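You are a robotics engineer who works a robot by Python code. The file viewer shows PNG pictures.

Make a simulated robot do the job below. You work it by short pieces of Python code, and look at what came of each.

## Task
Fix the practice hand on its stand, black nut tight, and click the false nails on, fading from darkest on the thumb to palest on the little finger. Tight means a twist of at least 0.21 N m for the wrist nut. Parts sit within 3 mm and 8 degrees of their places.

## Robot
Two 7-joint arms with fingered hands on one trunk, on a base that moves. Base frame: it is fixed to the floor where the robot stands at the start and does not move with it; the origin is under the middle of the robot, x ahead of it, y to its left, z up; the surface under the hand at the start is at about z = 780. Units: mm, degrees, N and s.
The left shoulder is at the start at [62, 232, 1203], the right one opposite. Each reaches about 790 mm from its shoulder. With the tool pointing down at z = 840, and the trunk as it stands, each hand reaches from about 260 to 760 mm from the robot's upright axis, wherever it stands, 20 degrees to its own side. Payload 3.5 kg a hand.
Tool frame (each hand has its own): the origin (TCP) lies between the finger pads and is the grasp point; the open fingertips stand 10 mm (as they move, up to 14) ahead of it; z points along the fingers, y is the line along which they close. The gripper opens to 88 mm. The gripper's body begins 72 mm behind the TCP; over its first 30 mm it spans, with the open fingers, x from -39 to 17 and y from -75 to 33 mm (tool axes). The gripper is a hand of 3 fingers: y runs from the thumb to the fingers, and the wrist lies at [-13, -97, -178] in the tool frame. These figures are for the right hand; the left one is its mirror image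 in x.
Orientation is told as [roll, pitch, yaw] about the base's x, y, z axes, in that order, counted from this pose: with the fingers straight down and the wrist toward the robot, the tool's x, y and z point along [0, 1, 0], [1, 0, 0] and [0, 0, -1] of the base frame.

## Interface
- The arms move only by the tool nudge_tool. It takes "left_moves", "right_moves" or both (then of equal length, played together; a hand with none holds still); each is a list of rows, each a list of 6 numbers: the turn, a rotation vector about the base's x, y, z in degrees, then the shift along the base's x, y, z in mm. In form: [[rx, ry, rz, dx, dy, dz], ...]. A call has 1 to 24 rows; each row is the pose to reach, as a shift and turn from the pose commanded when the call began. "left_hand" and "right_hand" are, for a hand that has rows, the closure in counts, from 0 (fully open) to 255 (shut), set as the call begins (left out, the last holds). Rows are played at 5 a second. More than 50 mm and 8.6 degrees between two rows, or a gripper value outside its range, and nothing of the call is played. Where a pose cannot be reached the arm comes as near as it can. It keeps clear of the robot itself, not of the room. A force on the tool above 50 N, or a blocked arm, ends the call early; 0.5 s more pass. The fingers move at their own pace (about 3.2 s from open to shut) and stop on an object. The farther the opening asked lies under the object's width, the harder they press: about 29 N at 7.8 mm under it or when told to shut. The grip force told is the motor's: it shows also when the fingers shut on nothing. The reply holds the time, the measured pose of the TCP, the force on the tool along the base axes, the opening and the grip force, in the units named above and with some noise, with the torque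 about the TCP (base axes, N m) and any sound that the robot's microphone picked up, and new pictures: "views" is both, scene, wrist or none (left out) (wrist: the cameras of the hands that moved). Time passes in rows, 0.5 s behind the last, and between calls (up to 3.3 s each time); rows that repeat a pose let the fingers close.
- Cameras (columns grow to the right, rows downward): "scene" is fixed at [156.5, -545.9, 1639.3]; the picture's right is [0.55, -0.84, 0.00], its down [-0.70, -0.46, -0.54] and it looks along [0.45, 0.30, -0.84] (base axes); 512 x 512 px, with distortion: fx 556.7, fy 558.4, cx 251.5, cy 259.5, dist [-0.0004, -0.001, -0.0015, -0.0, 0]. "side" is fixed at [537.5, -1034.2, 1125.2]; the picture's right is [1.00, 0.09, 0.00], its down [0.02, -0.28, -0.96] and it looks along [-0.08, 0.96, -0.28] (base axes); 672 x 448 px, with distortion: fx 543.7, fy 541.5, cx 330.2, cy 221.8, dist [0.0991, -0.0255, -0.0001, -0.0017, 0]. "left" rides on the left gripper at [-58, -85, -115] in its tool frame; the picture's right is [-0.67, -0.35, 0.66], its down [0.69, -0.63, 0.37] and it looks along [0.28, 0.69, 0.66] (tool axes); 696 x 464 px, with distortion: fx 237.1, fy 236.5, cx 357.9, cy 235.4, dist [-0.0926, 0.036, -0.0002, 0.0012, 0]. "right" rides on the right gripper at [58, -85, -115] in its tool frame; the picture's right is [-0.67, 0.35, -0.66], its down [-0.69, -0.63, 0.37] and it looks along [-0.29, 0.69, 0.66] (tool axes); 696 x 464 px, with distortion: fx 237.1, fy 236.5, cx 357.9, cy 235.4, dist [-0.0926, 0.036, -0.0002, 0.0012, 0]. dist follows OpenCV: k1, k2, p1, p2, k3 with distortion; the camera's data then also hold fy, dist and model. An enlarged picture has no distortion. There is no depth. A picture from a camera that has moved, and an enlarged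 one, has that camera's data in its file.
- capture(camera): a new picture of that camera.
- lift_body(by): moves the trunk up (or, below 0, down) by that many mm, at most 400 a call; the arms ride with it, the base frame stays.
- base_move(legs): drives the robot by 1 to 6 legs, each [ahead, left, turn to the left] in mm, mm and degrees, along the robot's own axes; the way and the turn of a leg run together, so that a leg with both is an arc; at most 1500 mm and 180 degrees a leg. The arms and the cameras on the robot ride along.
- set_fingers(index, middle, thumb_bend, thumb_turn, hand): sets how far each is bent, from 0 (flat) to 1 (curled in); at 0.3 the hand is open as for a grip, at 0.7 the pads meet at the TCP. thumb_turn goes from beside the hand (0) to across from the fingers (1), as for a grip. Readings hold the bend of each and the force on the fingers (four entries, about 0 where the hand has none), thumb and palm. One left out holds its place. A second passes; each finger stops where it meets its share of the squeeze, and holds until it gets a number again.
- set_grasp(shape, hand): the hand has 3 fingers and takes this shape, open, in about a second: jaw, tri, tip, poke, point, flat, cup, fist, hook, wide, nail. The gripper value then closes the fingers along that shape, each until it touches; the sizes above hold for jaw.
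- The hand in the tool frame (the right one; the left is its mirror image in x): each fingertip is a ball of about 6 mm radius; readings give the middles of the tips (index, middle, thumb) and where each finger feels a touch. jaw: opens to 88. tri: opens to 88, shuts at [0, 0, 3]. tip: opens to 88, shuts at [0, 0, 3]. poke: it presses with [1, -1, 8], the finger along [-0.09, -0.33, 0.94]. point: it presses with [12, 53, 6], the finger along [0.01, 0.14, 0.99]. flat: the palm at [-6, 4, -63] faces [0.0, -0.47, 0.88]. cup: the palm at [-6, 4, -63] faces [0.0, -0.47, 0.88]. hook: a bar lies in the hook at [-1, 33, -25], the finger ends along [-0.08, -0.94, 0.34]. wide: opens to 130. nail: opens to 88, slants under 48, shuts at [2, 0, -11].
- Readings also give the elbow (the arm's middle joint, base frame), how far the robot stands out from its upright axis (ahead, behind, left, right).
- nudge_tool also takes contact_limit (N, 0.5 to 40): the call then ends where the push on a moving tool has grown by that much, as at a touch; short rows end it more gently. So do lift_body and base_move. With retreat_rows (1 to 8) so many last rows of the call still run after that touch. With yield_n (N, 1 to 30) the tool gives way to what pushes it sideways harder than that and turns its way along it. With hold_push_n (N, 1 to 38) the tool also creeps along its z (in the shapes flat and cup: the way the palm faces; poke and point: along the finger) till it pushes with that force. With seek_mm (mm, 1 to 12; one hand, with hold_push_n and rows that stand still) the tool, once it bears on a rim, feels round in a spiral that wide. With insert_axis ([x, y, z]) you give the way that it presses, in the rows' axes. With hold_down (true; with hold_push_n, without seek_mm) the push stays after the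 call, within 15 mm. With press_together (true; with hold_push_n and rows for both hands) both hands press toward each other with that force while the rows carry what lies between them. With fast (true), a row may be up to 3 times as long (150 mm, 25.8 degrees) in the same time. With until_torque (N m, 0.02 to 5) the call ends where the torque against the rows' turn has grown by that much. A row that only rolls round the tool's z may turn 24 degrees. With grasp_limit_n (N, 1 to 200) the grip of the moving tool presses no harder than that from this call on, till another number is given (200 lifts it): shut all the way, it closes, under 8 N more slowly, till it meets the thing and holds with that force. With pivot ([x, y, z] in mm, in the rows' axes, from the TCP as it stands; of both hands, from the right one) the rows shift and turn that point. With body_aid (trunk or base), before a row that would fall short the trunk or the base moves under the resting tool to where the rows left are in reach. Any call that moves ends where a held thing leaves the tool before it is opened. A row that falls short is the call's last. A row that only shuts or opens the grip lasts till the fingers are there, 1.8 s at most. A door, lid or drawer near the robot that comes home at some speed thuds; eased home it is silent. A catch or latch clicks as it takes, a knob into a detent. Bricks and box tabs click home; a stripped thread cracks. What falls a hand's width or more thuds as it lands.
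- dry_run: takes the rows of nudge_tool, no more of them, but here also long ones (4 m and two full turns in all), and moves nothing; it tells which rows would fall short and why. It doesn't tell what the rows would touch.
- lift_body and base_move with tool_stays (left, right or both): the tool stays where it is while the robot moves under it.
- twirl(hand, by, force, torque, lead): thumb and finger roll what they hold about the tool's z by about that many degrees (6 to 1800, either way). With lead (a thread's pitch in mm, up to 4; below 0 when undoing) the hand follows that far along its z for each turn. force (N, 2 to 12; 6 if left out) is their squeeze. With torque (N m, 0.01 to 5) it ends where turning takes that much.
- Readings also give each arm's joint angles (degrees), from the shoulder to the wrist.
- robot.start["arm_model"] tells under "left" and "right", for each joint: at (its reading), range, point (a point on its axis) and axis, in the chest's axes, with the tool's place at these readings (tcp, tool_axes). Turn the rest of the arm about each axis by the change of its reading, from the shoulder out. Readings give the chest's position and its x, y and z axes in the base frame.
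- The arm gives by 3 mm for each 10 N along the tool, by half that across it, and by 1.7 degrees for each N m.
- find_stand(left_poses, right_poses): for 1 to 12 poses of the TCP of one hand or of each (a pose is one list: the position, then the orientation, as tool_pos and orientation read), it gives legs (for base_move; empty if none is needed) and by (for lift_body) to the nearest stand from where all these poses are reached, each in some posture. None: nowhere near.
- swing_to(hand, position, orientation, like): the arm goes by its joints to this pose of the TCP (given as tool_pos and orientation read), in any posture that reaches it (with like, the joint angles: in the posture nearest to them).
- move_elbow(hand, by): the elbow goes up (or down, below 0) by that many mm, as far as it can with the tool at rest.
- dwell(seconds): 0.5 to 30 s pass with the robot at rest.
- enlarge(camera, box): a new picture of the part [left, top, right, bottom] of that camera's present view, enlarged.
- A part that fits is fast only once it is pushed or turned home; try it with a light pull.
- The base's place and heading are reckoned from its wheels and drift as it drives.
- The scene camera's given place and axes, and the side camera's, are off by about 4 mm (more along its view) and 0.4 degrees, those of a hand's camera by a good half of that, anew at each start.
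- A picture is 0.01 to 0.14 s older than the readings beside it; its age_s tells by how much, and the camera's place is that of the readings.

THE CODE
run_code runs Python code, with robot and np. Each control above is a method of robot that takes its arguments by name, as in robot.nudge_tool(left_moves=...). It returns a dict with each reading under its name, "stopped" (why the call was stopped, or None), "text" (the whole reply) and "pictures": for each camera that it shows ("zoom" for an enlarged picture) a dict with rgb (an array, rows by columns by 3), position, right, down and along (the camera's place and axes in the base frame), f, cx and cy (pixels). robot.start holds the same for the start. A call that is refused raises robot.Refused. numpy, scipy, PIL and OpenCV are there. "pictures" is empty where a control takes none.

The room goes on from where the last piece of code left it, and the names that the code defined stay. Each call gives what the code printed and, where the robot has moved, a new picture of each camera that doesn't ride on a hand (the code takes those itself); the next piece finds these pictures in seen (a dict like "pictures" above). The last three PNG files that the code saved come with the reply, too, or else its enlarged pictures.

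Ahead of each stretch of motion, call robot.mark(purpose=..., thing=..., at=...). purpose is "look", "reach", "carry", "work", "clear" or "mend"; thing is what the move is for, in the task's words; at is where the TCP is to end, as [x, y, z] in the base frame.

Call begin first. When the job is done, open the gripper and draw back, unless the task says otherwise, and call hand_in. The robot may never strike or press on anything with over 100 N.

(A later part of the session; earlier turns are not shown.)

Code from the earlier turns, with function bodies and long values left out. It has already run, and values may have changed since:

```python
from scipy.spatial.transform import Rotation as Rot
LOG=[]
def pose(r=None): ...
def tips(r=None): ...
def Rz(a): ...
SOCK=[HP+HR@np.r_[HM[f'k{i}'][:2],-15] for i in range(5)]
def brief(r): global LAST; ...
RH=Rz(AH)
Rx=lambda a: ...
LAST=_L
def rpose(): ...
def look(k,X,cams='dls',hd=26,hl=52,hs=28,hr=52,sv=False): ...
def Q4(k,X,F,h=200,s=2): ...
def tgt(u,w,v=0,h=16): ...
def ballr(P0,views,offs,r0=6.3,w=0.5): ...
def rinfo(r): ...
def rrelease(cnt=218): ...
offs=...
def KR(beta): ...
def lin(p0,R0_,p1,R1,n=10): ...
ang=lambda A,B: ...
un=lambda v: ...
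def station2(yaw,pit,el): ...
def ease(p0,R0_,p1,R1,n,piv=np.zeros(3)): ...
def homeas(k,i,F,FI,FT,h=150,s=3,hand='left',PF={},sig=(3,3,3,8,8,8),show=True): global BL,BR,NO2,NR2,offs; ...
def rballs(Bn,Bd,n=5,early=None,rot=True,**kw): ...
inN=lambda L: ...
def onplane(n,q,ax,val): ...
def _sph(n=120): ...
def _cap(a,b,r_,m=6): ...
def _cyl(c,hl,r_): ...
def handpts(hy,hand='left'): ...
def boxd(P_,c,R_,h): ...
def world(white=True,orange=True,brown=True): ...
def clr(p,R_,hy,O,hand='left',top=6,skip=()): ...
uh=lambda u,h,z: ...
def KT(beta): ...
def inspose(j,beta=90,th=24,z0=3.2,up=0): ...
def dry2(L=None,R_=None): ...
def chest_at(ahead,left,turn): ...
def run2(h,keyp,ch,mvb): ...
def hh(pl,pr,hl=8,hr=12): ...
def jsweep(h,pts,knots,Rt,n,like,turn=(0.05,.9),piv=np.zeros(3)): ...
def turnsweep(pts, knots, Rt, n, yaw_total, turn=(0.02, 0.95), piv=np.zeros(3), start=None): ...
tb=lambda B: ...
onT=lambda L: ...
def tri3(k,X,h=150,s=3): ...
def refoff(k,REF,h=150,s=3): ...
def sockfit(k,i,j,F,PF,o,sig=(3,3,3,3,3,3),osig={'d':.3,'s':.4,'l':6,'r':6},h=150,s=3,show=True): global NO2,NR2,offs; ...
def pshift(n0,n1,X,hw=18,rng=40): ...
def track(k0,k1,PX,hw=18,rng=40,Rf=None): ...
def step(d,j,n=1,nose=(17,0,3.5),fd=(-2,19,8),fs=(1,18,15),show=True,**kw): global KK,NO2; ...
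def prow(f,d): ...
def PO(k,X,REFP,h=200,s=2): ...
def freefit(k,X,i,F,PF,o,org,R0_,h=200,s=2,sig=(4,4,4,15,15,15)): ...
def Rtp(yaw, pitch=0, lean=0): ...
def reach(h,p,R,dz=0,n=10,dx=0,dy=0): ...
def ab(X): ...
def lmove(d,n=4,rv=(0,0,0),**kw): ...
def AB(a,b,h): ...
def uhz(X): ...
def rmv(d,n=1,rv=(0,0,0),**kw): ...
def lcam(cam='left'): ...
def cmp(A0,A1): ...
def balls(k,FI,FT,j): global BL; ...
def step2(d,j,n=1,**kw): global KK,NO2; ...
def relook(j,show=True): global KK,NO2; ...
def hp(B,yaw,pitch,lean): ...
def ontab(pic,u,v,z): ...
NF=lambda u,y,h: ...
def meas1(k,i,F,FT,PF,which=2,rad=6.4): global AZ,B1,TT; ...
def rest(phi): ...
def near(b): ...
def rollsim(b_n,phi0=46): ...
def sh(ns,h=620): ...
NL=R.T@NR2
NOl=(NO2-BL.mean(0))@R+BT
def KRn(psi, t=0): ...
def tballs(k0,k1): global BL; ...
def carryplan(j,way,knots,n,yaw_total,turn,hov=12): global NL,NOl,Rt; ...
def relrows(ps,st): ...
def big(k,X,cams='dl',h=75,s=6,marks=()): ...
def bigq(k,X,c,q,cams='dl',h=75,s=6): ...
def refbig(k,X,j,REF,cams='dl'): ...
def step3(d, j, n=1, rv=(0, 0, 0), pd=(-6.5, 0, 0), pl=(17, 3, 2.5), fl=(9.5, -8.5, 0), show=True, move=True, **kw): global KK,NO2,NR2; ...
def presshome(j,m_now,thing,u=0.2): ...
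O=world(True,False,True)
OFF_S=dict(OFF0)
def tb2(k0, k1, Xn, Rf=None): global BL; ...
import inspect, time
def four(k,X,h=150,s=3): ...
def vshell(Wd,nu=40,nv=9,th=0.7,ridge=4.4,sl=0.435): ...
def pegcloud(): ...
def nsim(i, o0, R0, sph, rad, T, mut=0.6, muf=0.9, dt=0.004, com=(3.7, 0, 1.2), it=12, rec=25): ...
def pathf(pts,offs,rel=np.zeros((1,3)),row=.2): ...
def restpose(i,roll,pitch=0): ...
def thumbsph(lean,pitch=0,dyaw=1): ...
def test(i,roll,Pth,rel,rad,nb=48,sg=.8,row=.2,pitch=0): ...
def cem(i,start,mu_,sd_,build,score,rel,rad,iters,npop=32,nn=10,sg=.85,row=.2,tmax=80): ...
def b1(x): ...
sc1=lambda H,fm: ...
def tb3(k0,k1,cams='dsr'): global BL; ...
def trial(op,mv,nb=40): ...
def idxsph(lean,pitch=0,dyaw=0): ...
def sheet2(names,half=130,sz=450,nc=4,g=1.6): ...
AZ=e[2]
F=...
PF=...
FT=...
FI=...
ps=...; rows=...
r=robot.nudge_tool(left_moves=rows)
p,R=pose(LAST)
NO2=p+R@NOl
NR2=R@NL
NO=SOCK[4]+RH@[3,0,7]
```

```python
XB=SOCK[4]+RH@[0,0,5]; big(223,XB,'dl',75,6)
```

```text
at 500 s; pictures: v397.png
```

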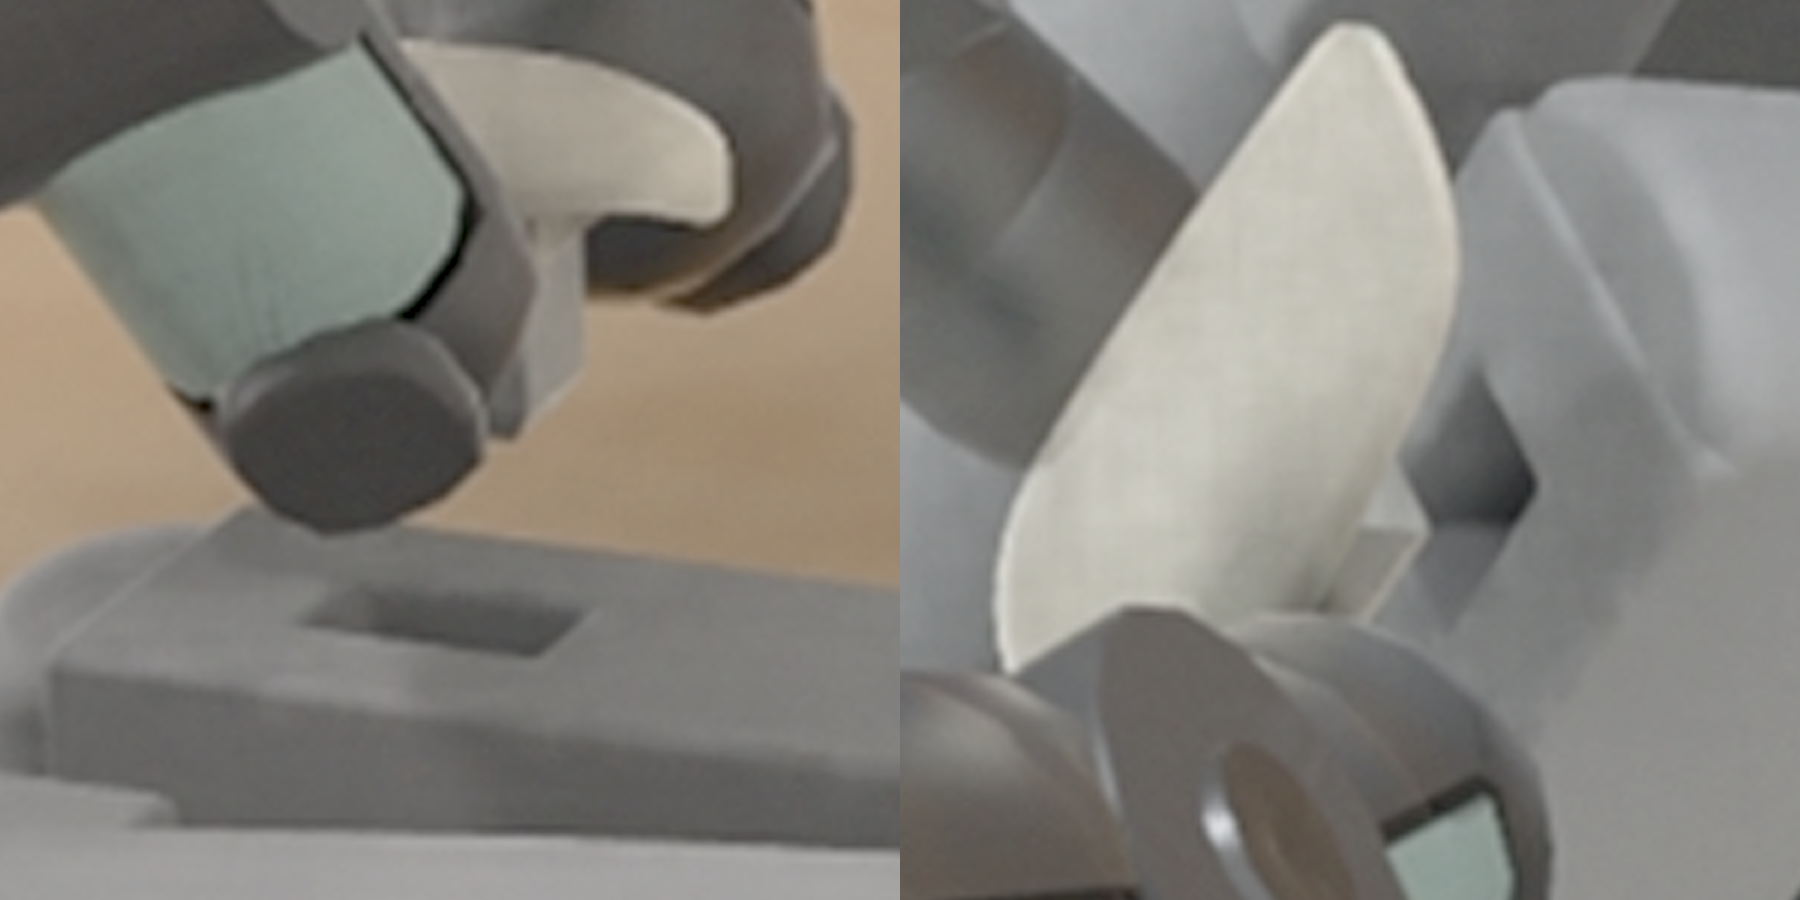

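```python
OS=refbig(223,XB,4,{'d':[((296,624),(3.6,2.5)),((540,660),(-3.6,2.5)),((357,578),(3.6,-2.5)),((598,610),(-3.6,-2.5))],'l':[((1478,362),(3.6,2.5)),((1540,485),(3.6,-2.5)),((1443,636),(-3.6,-2.5))]})
F={'d':[(480,284),(530,286),(580,297),(615,315),(636,332),(639,360),(630,376),(193,305),(197,325)],
   'l':[(456,1172),(435,1190),(405,1225),(360,1292),(315,1362),(288,1410),(279,1450),(284,1488),(477,1190),(500,1235),(511,1285),(503,1335),(480,1385)]}
PF={'d':[(566,400),(566,447),(547,470),(531,485),(520,484)],'l':[(495,1426),(482,1445),(468,1464),(487,1407)]}
sockfit(223,1,4,F,PF,OS,sig=(4,4,4,1.5,2,1.5),osig={'d':.2,'l':.3});KK=223
```

```text
d [0.14 1.25] [1.1  0.37]
l [-3.92  7.99] [0.25 0.58]
nail [ 1.85 -1.79 -1.55 -0.93  1.68  1.67] peg tip [ 1.68 -1.9  -7.55] cost 22.9 {'d223_n': [0.2, 1.2], 'l223_n': [-3.9, 7.9]}
IN SOCKET origin [ 1.01 -2.92 11.19] peg tip [ 0.82 -3.03  5.19] rpy [-0.96  1.85  1.8 ]
TCP [ 1.38 -2.81 17.22] nail in tool [-1.93 -0.53  5.71]
at 500 s; pictures: v398.png
```

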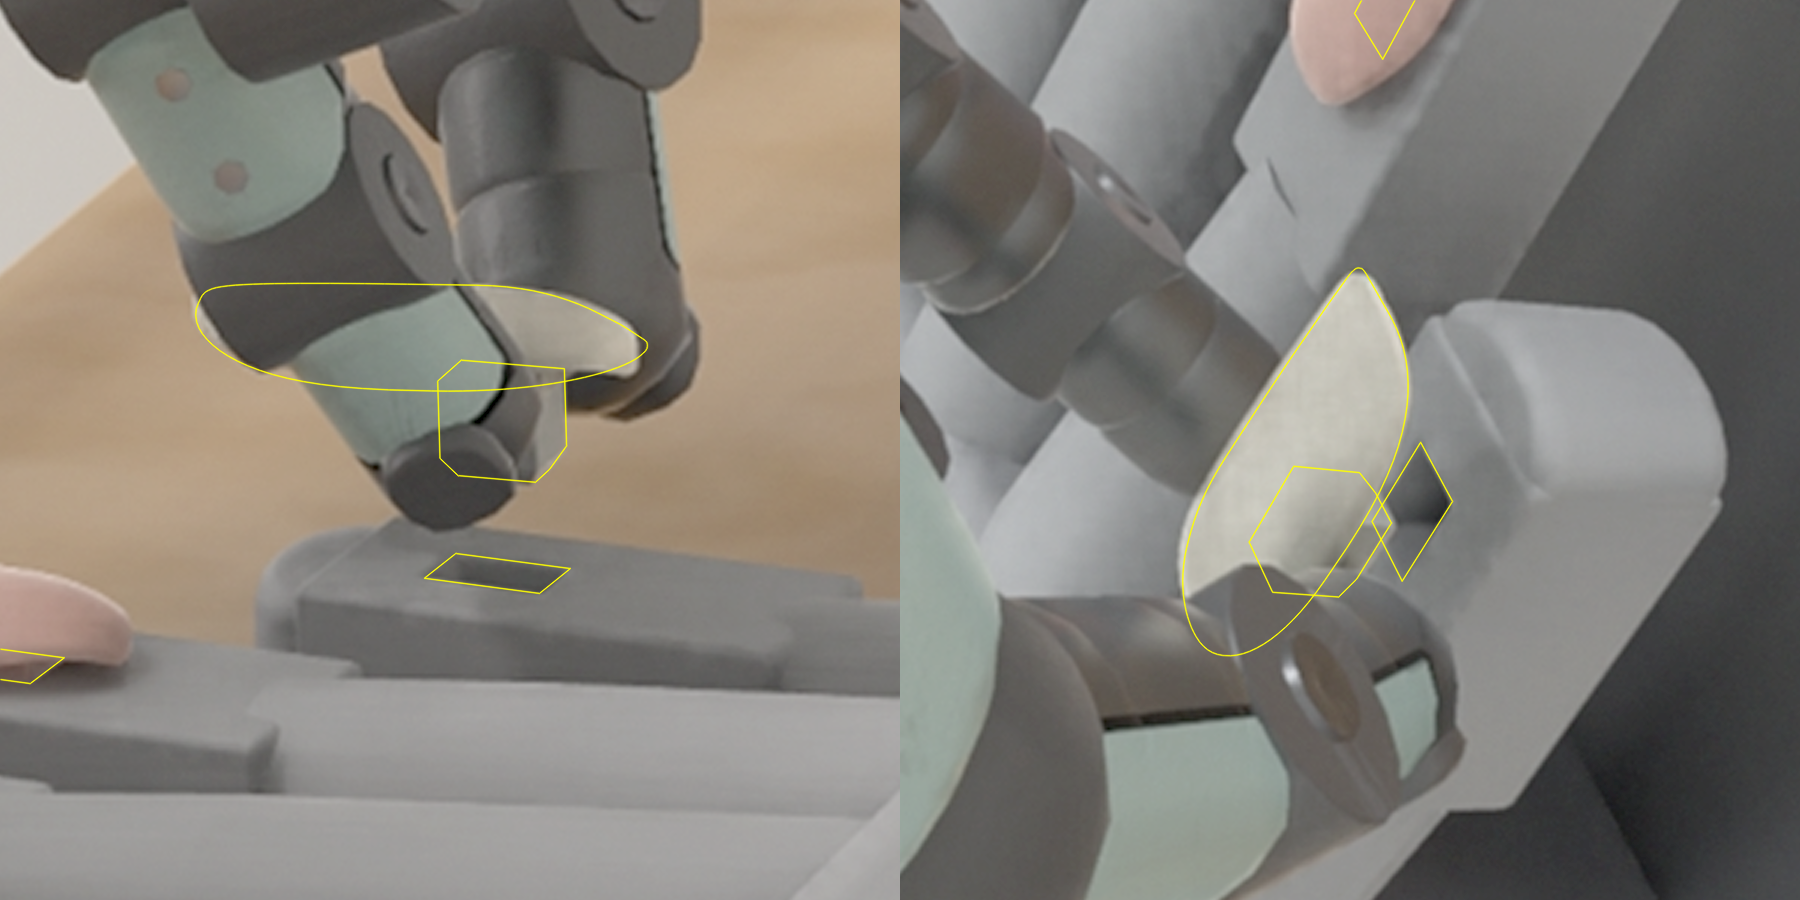

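```python
step3((-0.9,3.0,-3.3),4,2,rv=(0.5,-1,-1.3),pd=(-6.5,0,2.5))
```

```text
t: 500.8 | tool_pos: [494.1, -192.7, 860.4] | orientation: [20.9, -4.4, -110.2] | wrist_force: [-0.5, -0.6, -0.1] | ft_torque: [-0.02, -0.01, 0.01] | finger_gap: 9.7 | gripper_force: 0.6 | finger forces: [0.8, 0.0, 0.0, 0.1, 0.8, 0.0] | fingertips: [[-1.2, 10.2, 3.9], [6.1, -3.1, -41.6], [0.0, -11.8, 1.6]] | touch: [[-0.5, 4.1, 2.7], -, [-1.6, -5.9, 2.3]] | joint angles: [88.2, 68.1, -134.6, 105.1, 36.1, 22.1, -7.7]
k 224 q 0.98 0.9 0.92 res 1.06 shift [-0.82  5.1  -2.46] origin [0.19 2.18 8.73] tip [0.1  2.13 2.73]
at 501 s; pictures: scene, side, v399.png
```

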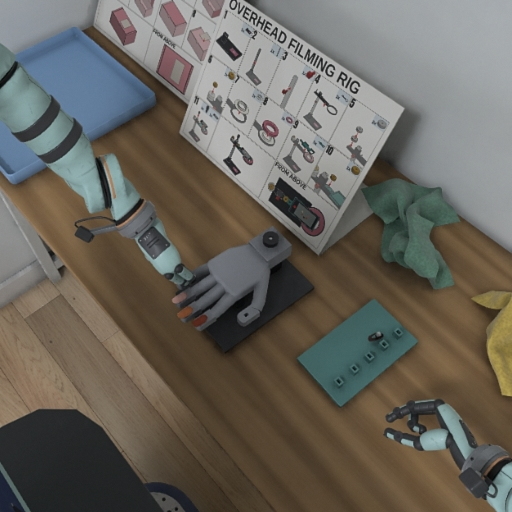

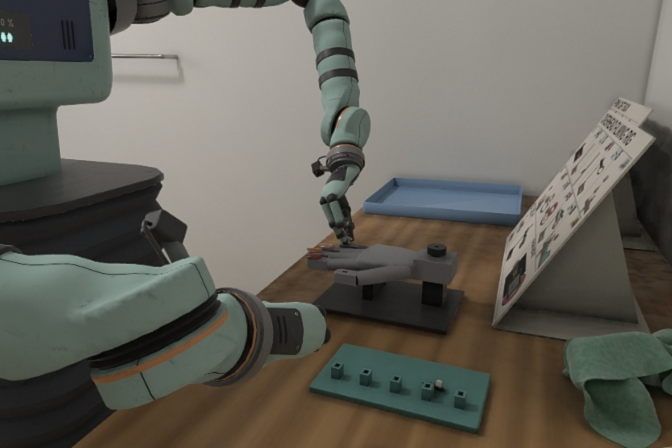

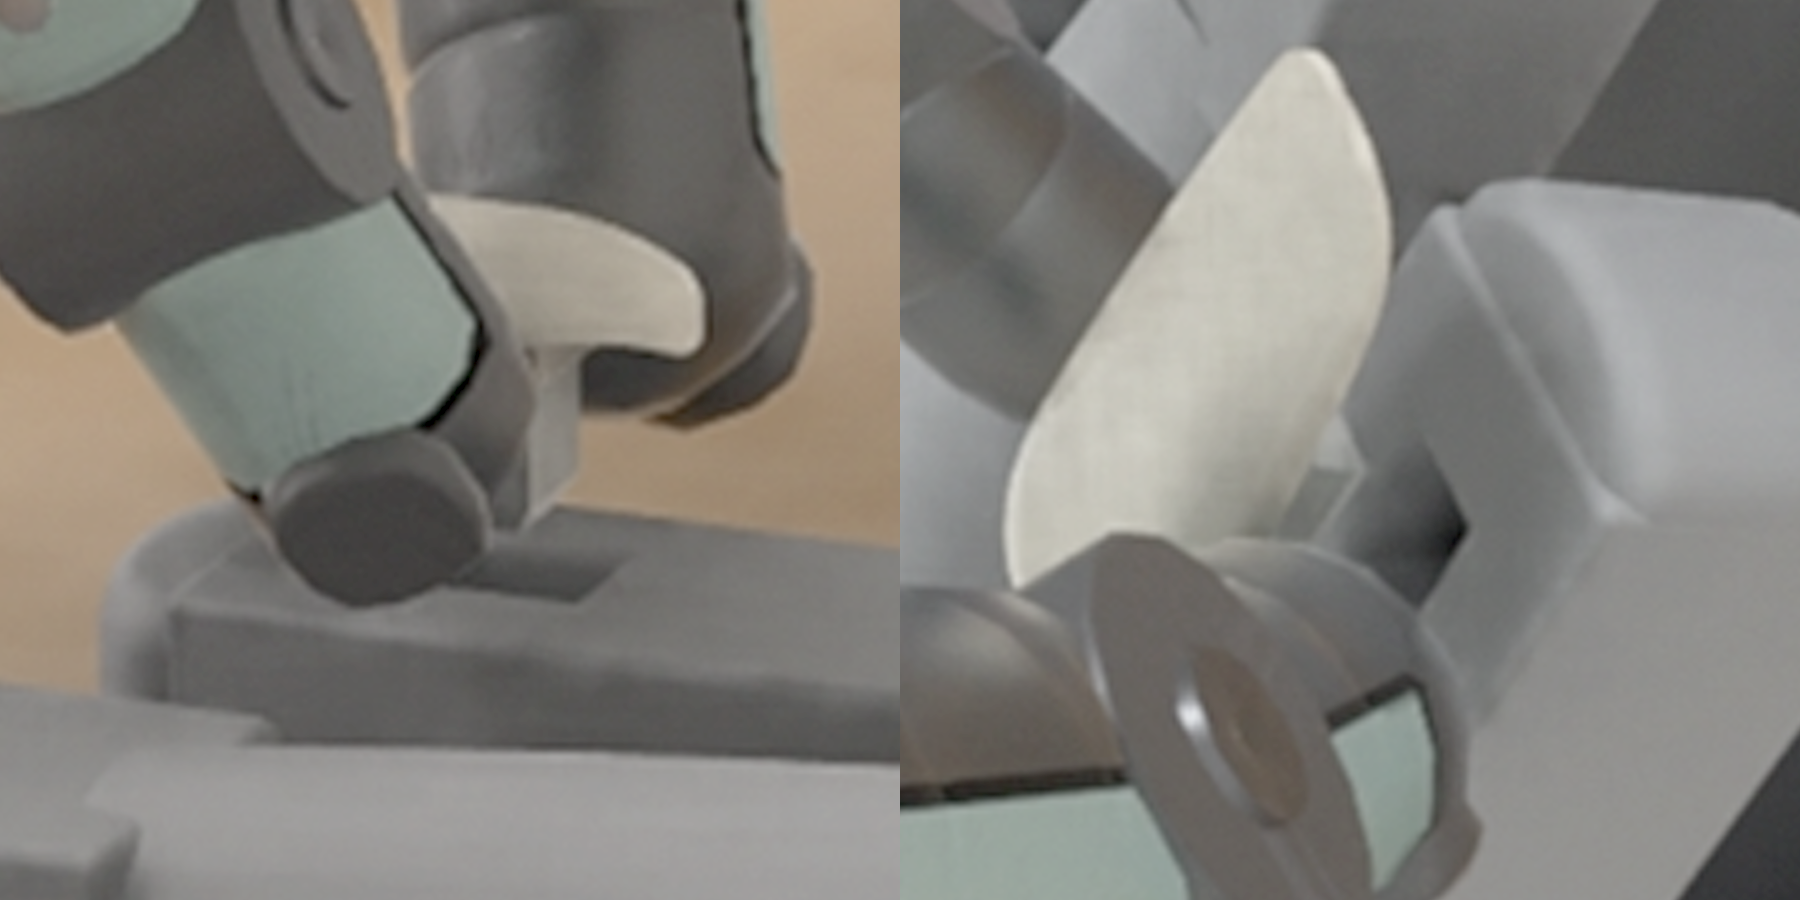

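```python
step3((-0.2,-1.9,-1.3),4,1,pd=(-6.5,0,2.5),show=False);big(KK,XB,'dl',75,6)
```

```text
t: 501.5 | tool_pos: [494.8, -190.3, 858.3] | orientation: [20.7, -4.5, -110.2] | wrist_force: [0.0, -0.8, 0.6] | ft_torque: [-0.01, -0.03, 0.0] | finger_gap: 12.0 | gripper_force: 1.4 | finger forces: [0.1, 0.0, 0.1, 0.0, 0.1, 0.0] | fingertips: [[-1.0, 10.1, 3.1], [6.1, -3.1, -41.6], [-0.5, -10.6, 1.8]] | joint angles: [88.0, 69.1, -133.8, 105.4, 33.4, 21.7, -5.3]
k 225 q 0.8 0.83 0.98 res 3.74 shift [ 1.   -4.2   0.95] origin [ 1.19 -2.03  9.68] tip [ 1.1  -2.08  3.68]
at 501 s; pictures: scene, side, v400.png
```

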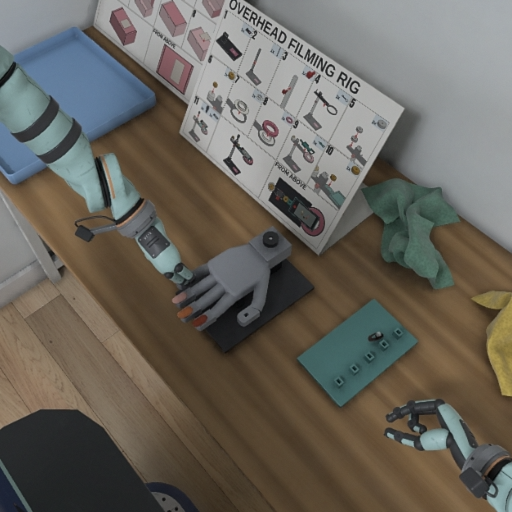

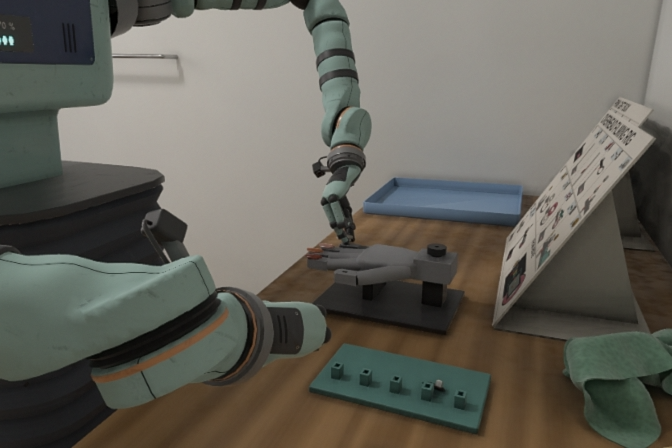

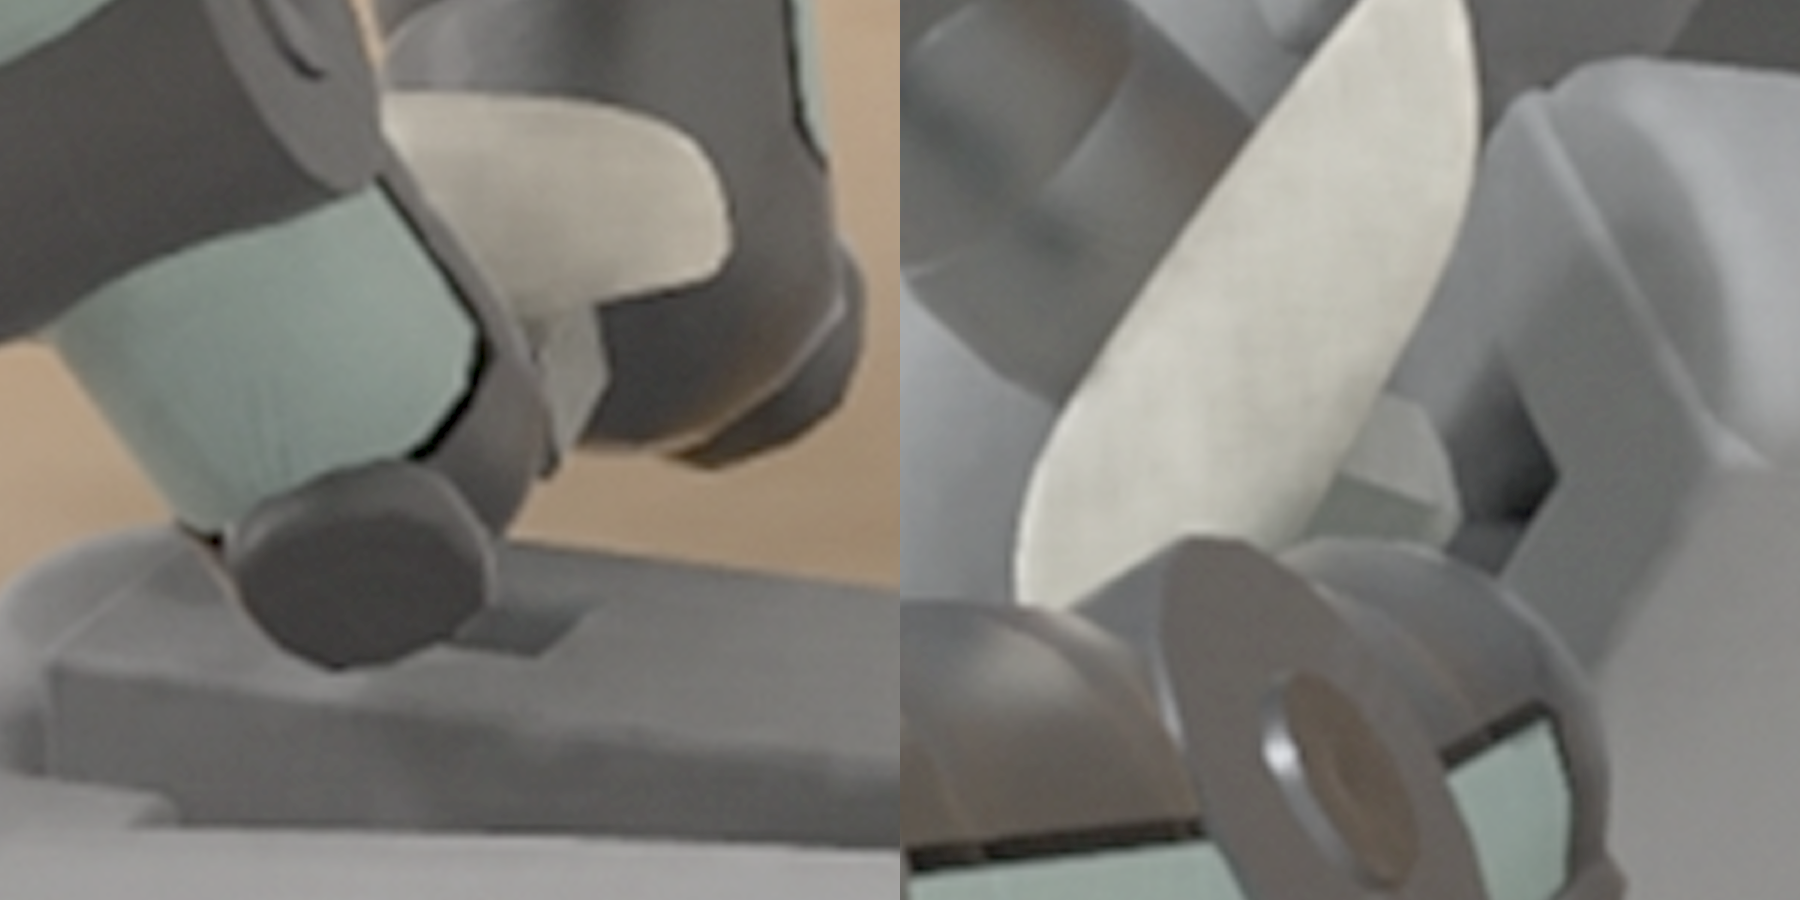

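```python
look(226,NO,'dls',hd=24,hs=28,hl=60);tri3(226,NO)
print(LAST['text'])
for r_ in LOG[-3:]: print(r_['chest position'],r_['left_elbow'],r_['left_bend'])
```

```text
t: 501.5
left_tool_pos: [494.8, -190.3, 858.3]
left_orientation: [20.7, -4.5, -110.2]
left_wrist_force: [0.0, -0.8, 0.6]
left_ft_torque: [-0.01, -0.03, 0.0]
left_finger_gap: 12.0
left_gripper_force: 1.4
left_shape: tip
left_bend: [0.67, 0.94, 0.64, 1.0]
left_finger forces: [0.1, 0.0, 0.1, 0.0, 0.1, 0.0]
left_fingertips: [[-1.0, 10.1, 3.1], [6.1, -3.1, -41.6], [-0.5, -10.6, 1.8]]
left_joint angles: [88.0, 69.1, -133.8, 105.4, 33.4, 21.7, -5.3]
left_elbow: [400.2, 52.5, 1271.6]
right_tool_pos: [448.9, -581.2, 885.5]
right_orientation: [56.0, 4.8, 19.2]
right_wrist_force: [0.3, 0.0, -0.6]
right_ft_torque: [-0.01, -0.01, 0.01]
right_finger_gap: 7.1
right_gripper_force: 0.1
right_shape: tip
right_bend: [0.67, 0.93, 0.68, 1.0]
right_finger forces: [0.0, 0.1, 0.0, 0.0, 0.1, 0.1]
right_fingertips: [[1.0, 7.5, 3.0], [-7.0, -2.5, -40.1], [0.1, -11.0, 1.9]]
right_joint angles: [34.6, 41.3, -35.0, 72.8, 132.0, -72.6, 9.6]
right_elbow: [130.3, -770.5, 1042.7]
left joints allow a turn about the tool's z of: [200.0, -20.0]
trunk travel left (down, up): [-302.0, 152.0]
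robot x, y, heading: [37.0, -320.5, -15.2]
stands out: [537.0, 257.0, 534.0, 482.0]
chest position: [30.0, -317.7, 1226.9]
chest axes: [[0.9631, -0.2608, -0.0657], [0.2614, 0.9652, -0.0002], [0.0634, -0.017, 0.9978]]
[28.4, -318.1, 1230.5] [400.0, 56.8, 1270.9] [0.65, 0.94, 0.64, 1.0]
[28.7, -318.4, 1230.5] [400.8, 48.8, 1275.6] [0.65, 0.94, 0.64, 1.0]
[30.0, -317.7, 1226.9] [400.2, 52.5, 1271.6] [0.67, 0.94, 0.64, 1.0]
at 501 s; pictures: v401.png
```

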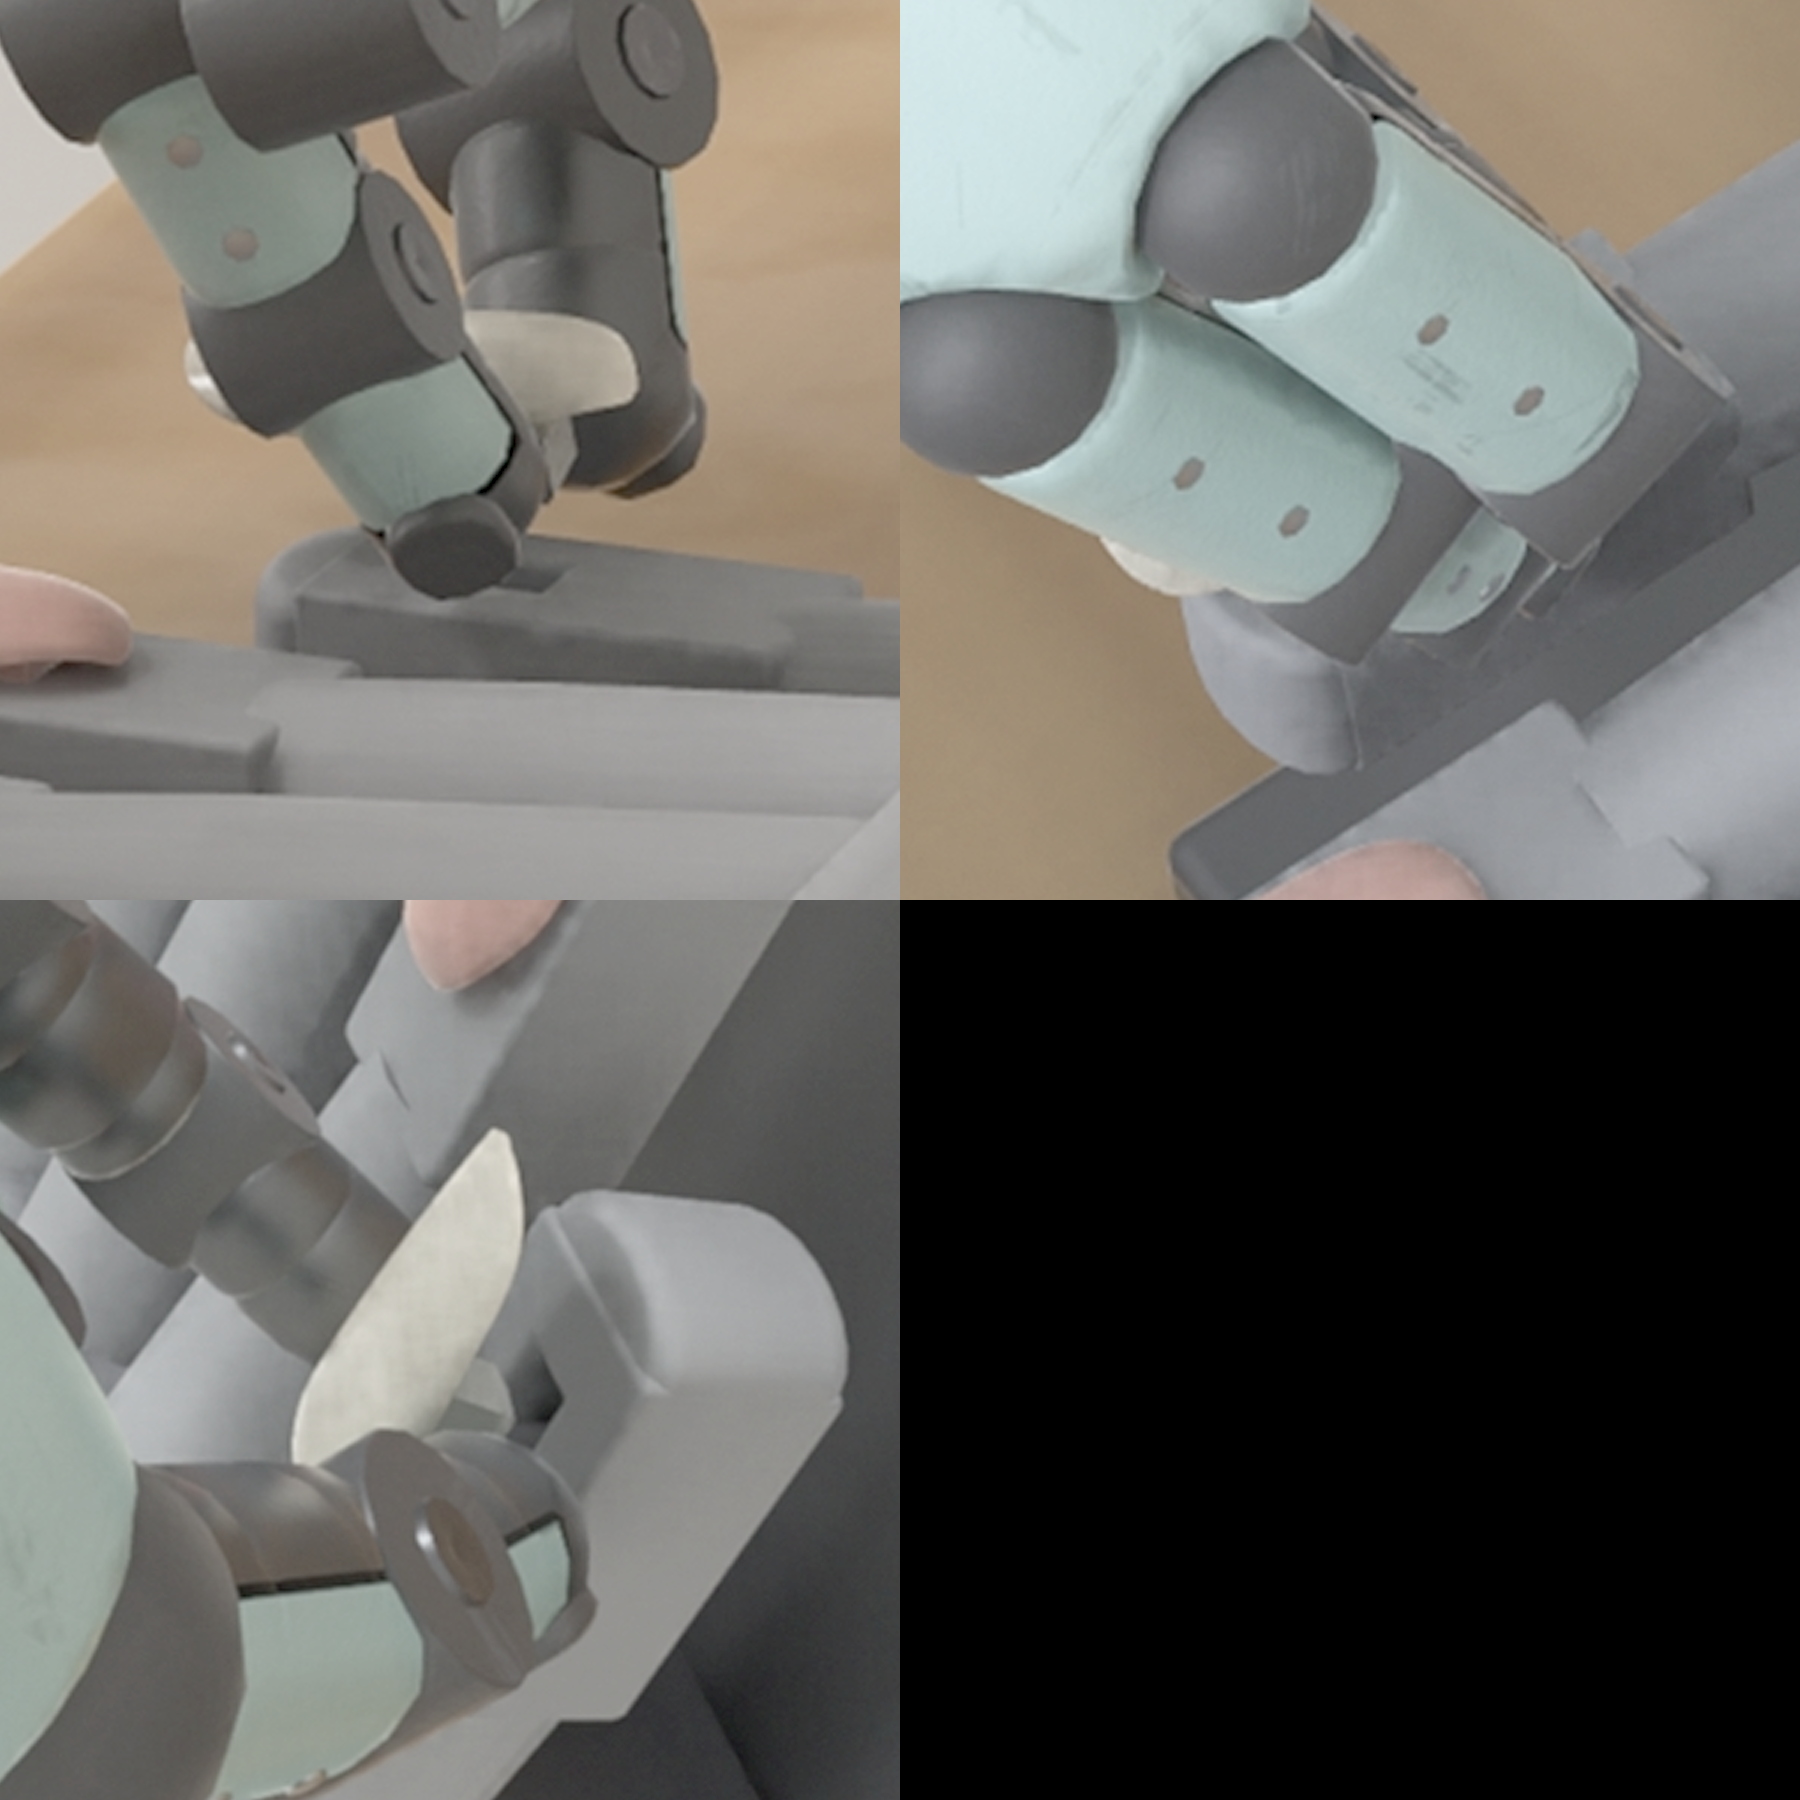

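```python
OS=refbig(225,XB,4,{'d':[((540,660),(-3.6,2.5)),((598,610),(-3.6,-2.5))],'l':[((1497,345),(3.6,2.5)),((1563,473),(3.6,-2.5))]});OS['d']=np.array([.14,1.25]);OS['s']=np.array([0,1.5])
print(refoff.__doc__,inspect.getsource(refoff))
NO2=SOCK[4]+RH@[0,0,10];NR2=RH@Rx(-20)
F={'d':[(475,311),(530,311),(580,317),(615,332),(633,358),(639,385),(630,402),(185,355),(188,380),(205,403),(228,418)],
   's':[(1100,537),(1115,563),(1145,585),(1180,596)],
   'l':[(498,1128),(478,1150),(440,1192),(400,1243),(355,1310),(312,1375),(295,1410),(292,1450),(514,1150),(523,1205),(515,1260),(490,1315),(462,1368),(432,1420)]}
PF={'d':[(572,425),(577,458),(562,485),(546,506)],'l':[(480,1357),(500,1368),(510,1392),(514,1420),(505,1435)]}
sockfit(226,1,4,F,PF,OS,sig=(4,4,4,15,8,8),osig={'d':.2,'l':.3,'s':1.2})
FI={'d':[(540,460),(546,490),(535,525)],'l':[(245,1305),(275,1340),(310,1360)]}
FT={'d':[(570,485),(600,490),(640,478),(675,448),(692,400)],'l':[(470,1431),(510,1437),(550,1465),(578,1505),(589,1550)]}
tp=tips();BL=np.array([ballr(tp[0],Q4(226,NO,FI,150,3),offs,5.6,3)[0],ballr(tp[2],Q4(226,NO,FT,150,3),offs,6.7,3)[0]]);print('balls sock',(BL-SOCK[4])@RH,'\nread',(tp[[0,2]]-SOCK[4])@RH,'\nin nail',(BL-NO2)@NR2)
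print(np.round(O['f4'][2],1),(O['f4'][0]-SOCK[4])@RH,(O['cap4'][0]-SOCK[4])@RH,O['cap4'][2],(O['f3'][0]-SOCK[4])@RH,O['f3'][2])
```

```text
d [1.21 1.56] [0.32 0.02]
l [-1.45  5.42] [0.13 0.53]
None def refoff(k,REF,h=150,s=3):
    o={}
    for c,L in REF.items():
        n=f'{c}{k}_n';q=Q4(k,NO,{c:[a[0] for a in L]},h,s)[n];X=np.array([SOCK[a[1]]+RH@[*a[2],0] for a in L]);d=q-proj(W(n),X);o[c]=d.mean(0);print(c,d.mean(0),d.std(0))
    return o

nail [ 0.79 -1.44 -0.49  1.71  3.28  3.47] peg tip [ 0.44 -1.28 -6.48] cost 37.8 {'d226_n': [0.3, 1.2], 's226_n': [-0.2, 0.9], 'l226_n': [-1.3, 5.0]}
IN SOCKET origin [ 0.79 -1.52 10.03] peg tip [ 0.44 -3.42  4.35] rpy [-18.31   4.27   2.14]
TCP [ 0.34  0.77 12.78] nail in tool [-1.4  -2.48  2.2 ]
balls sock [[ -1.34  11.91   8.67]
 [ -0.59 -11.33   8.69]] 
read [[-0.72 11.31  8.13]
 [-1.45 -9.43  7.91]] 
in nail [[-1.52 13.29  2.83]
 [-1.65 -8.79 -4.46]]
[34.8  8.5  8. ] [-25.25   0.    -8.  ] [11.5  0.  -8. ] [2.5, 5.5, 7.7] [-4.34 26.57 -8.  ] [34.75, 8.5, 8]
at 501 s; pictures: v402.png
```

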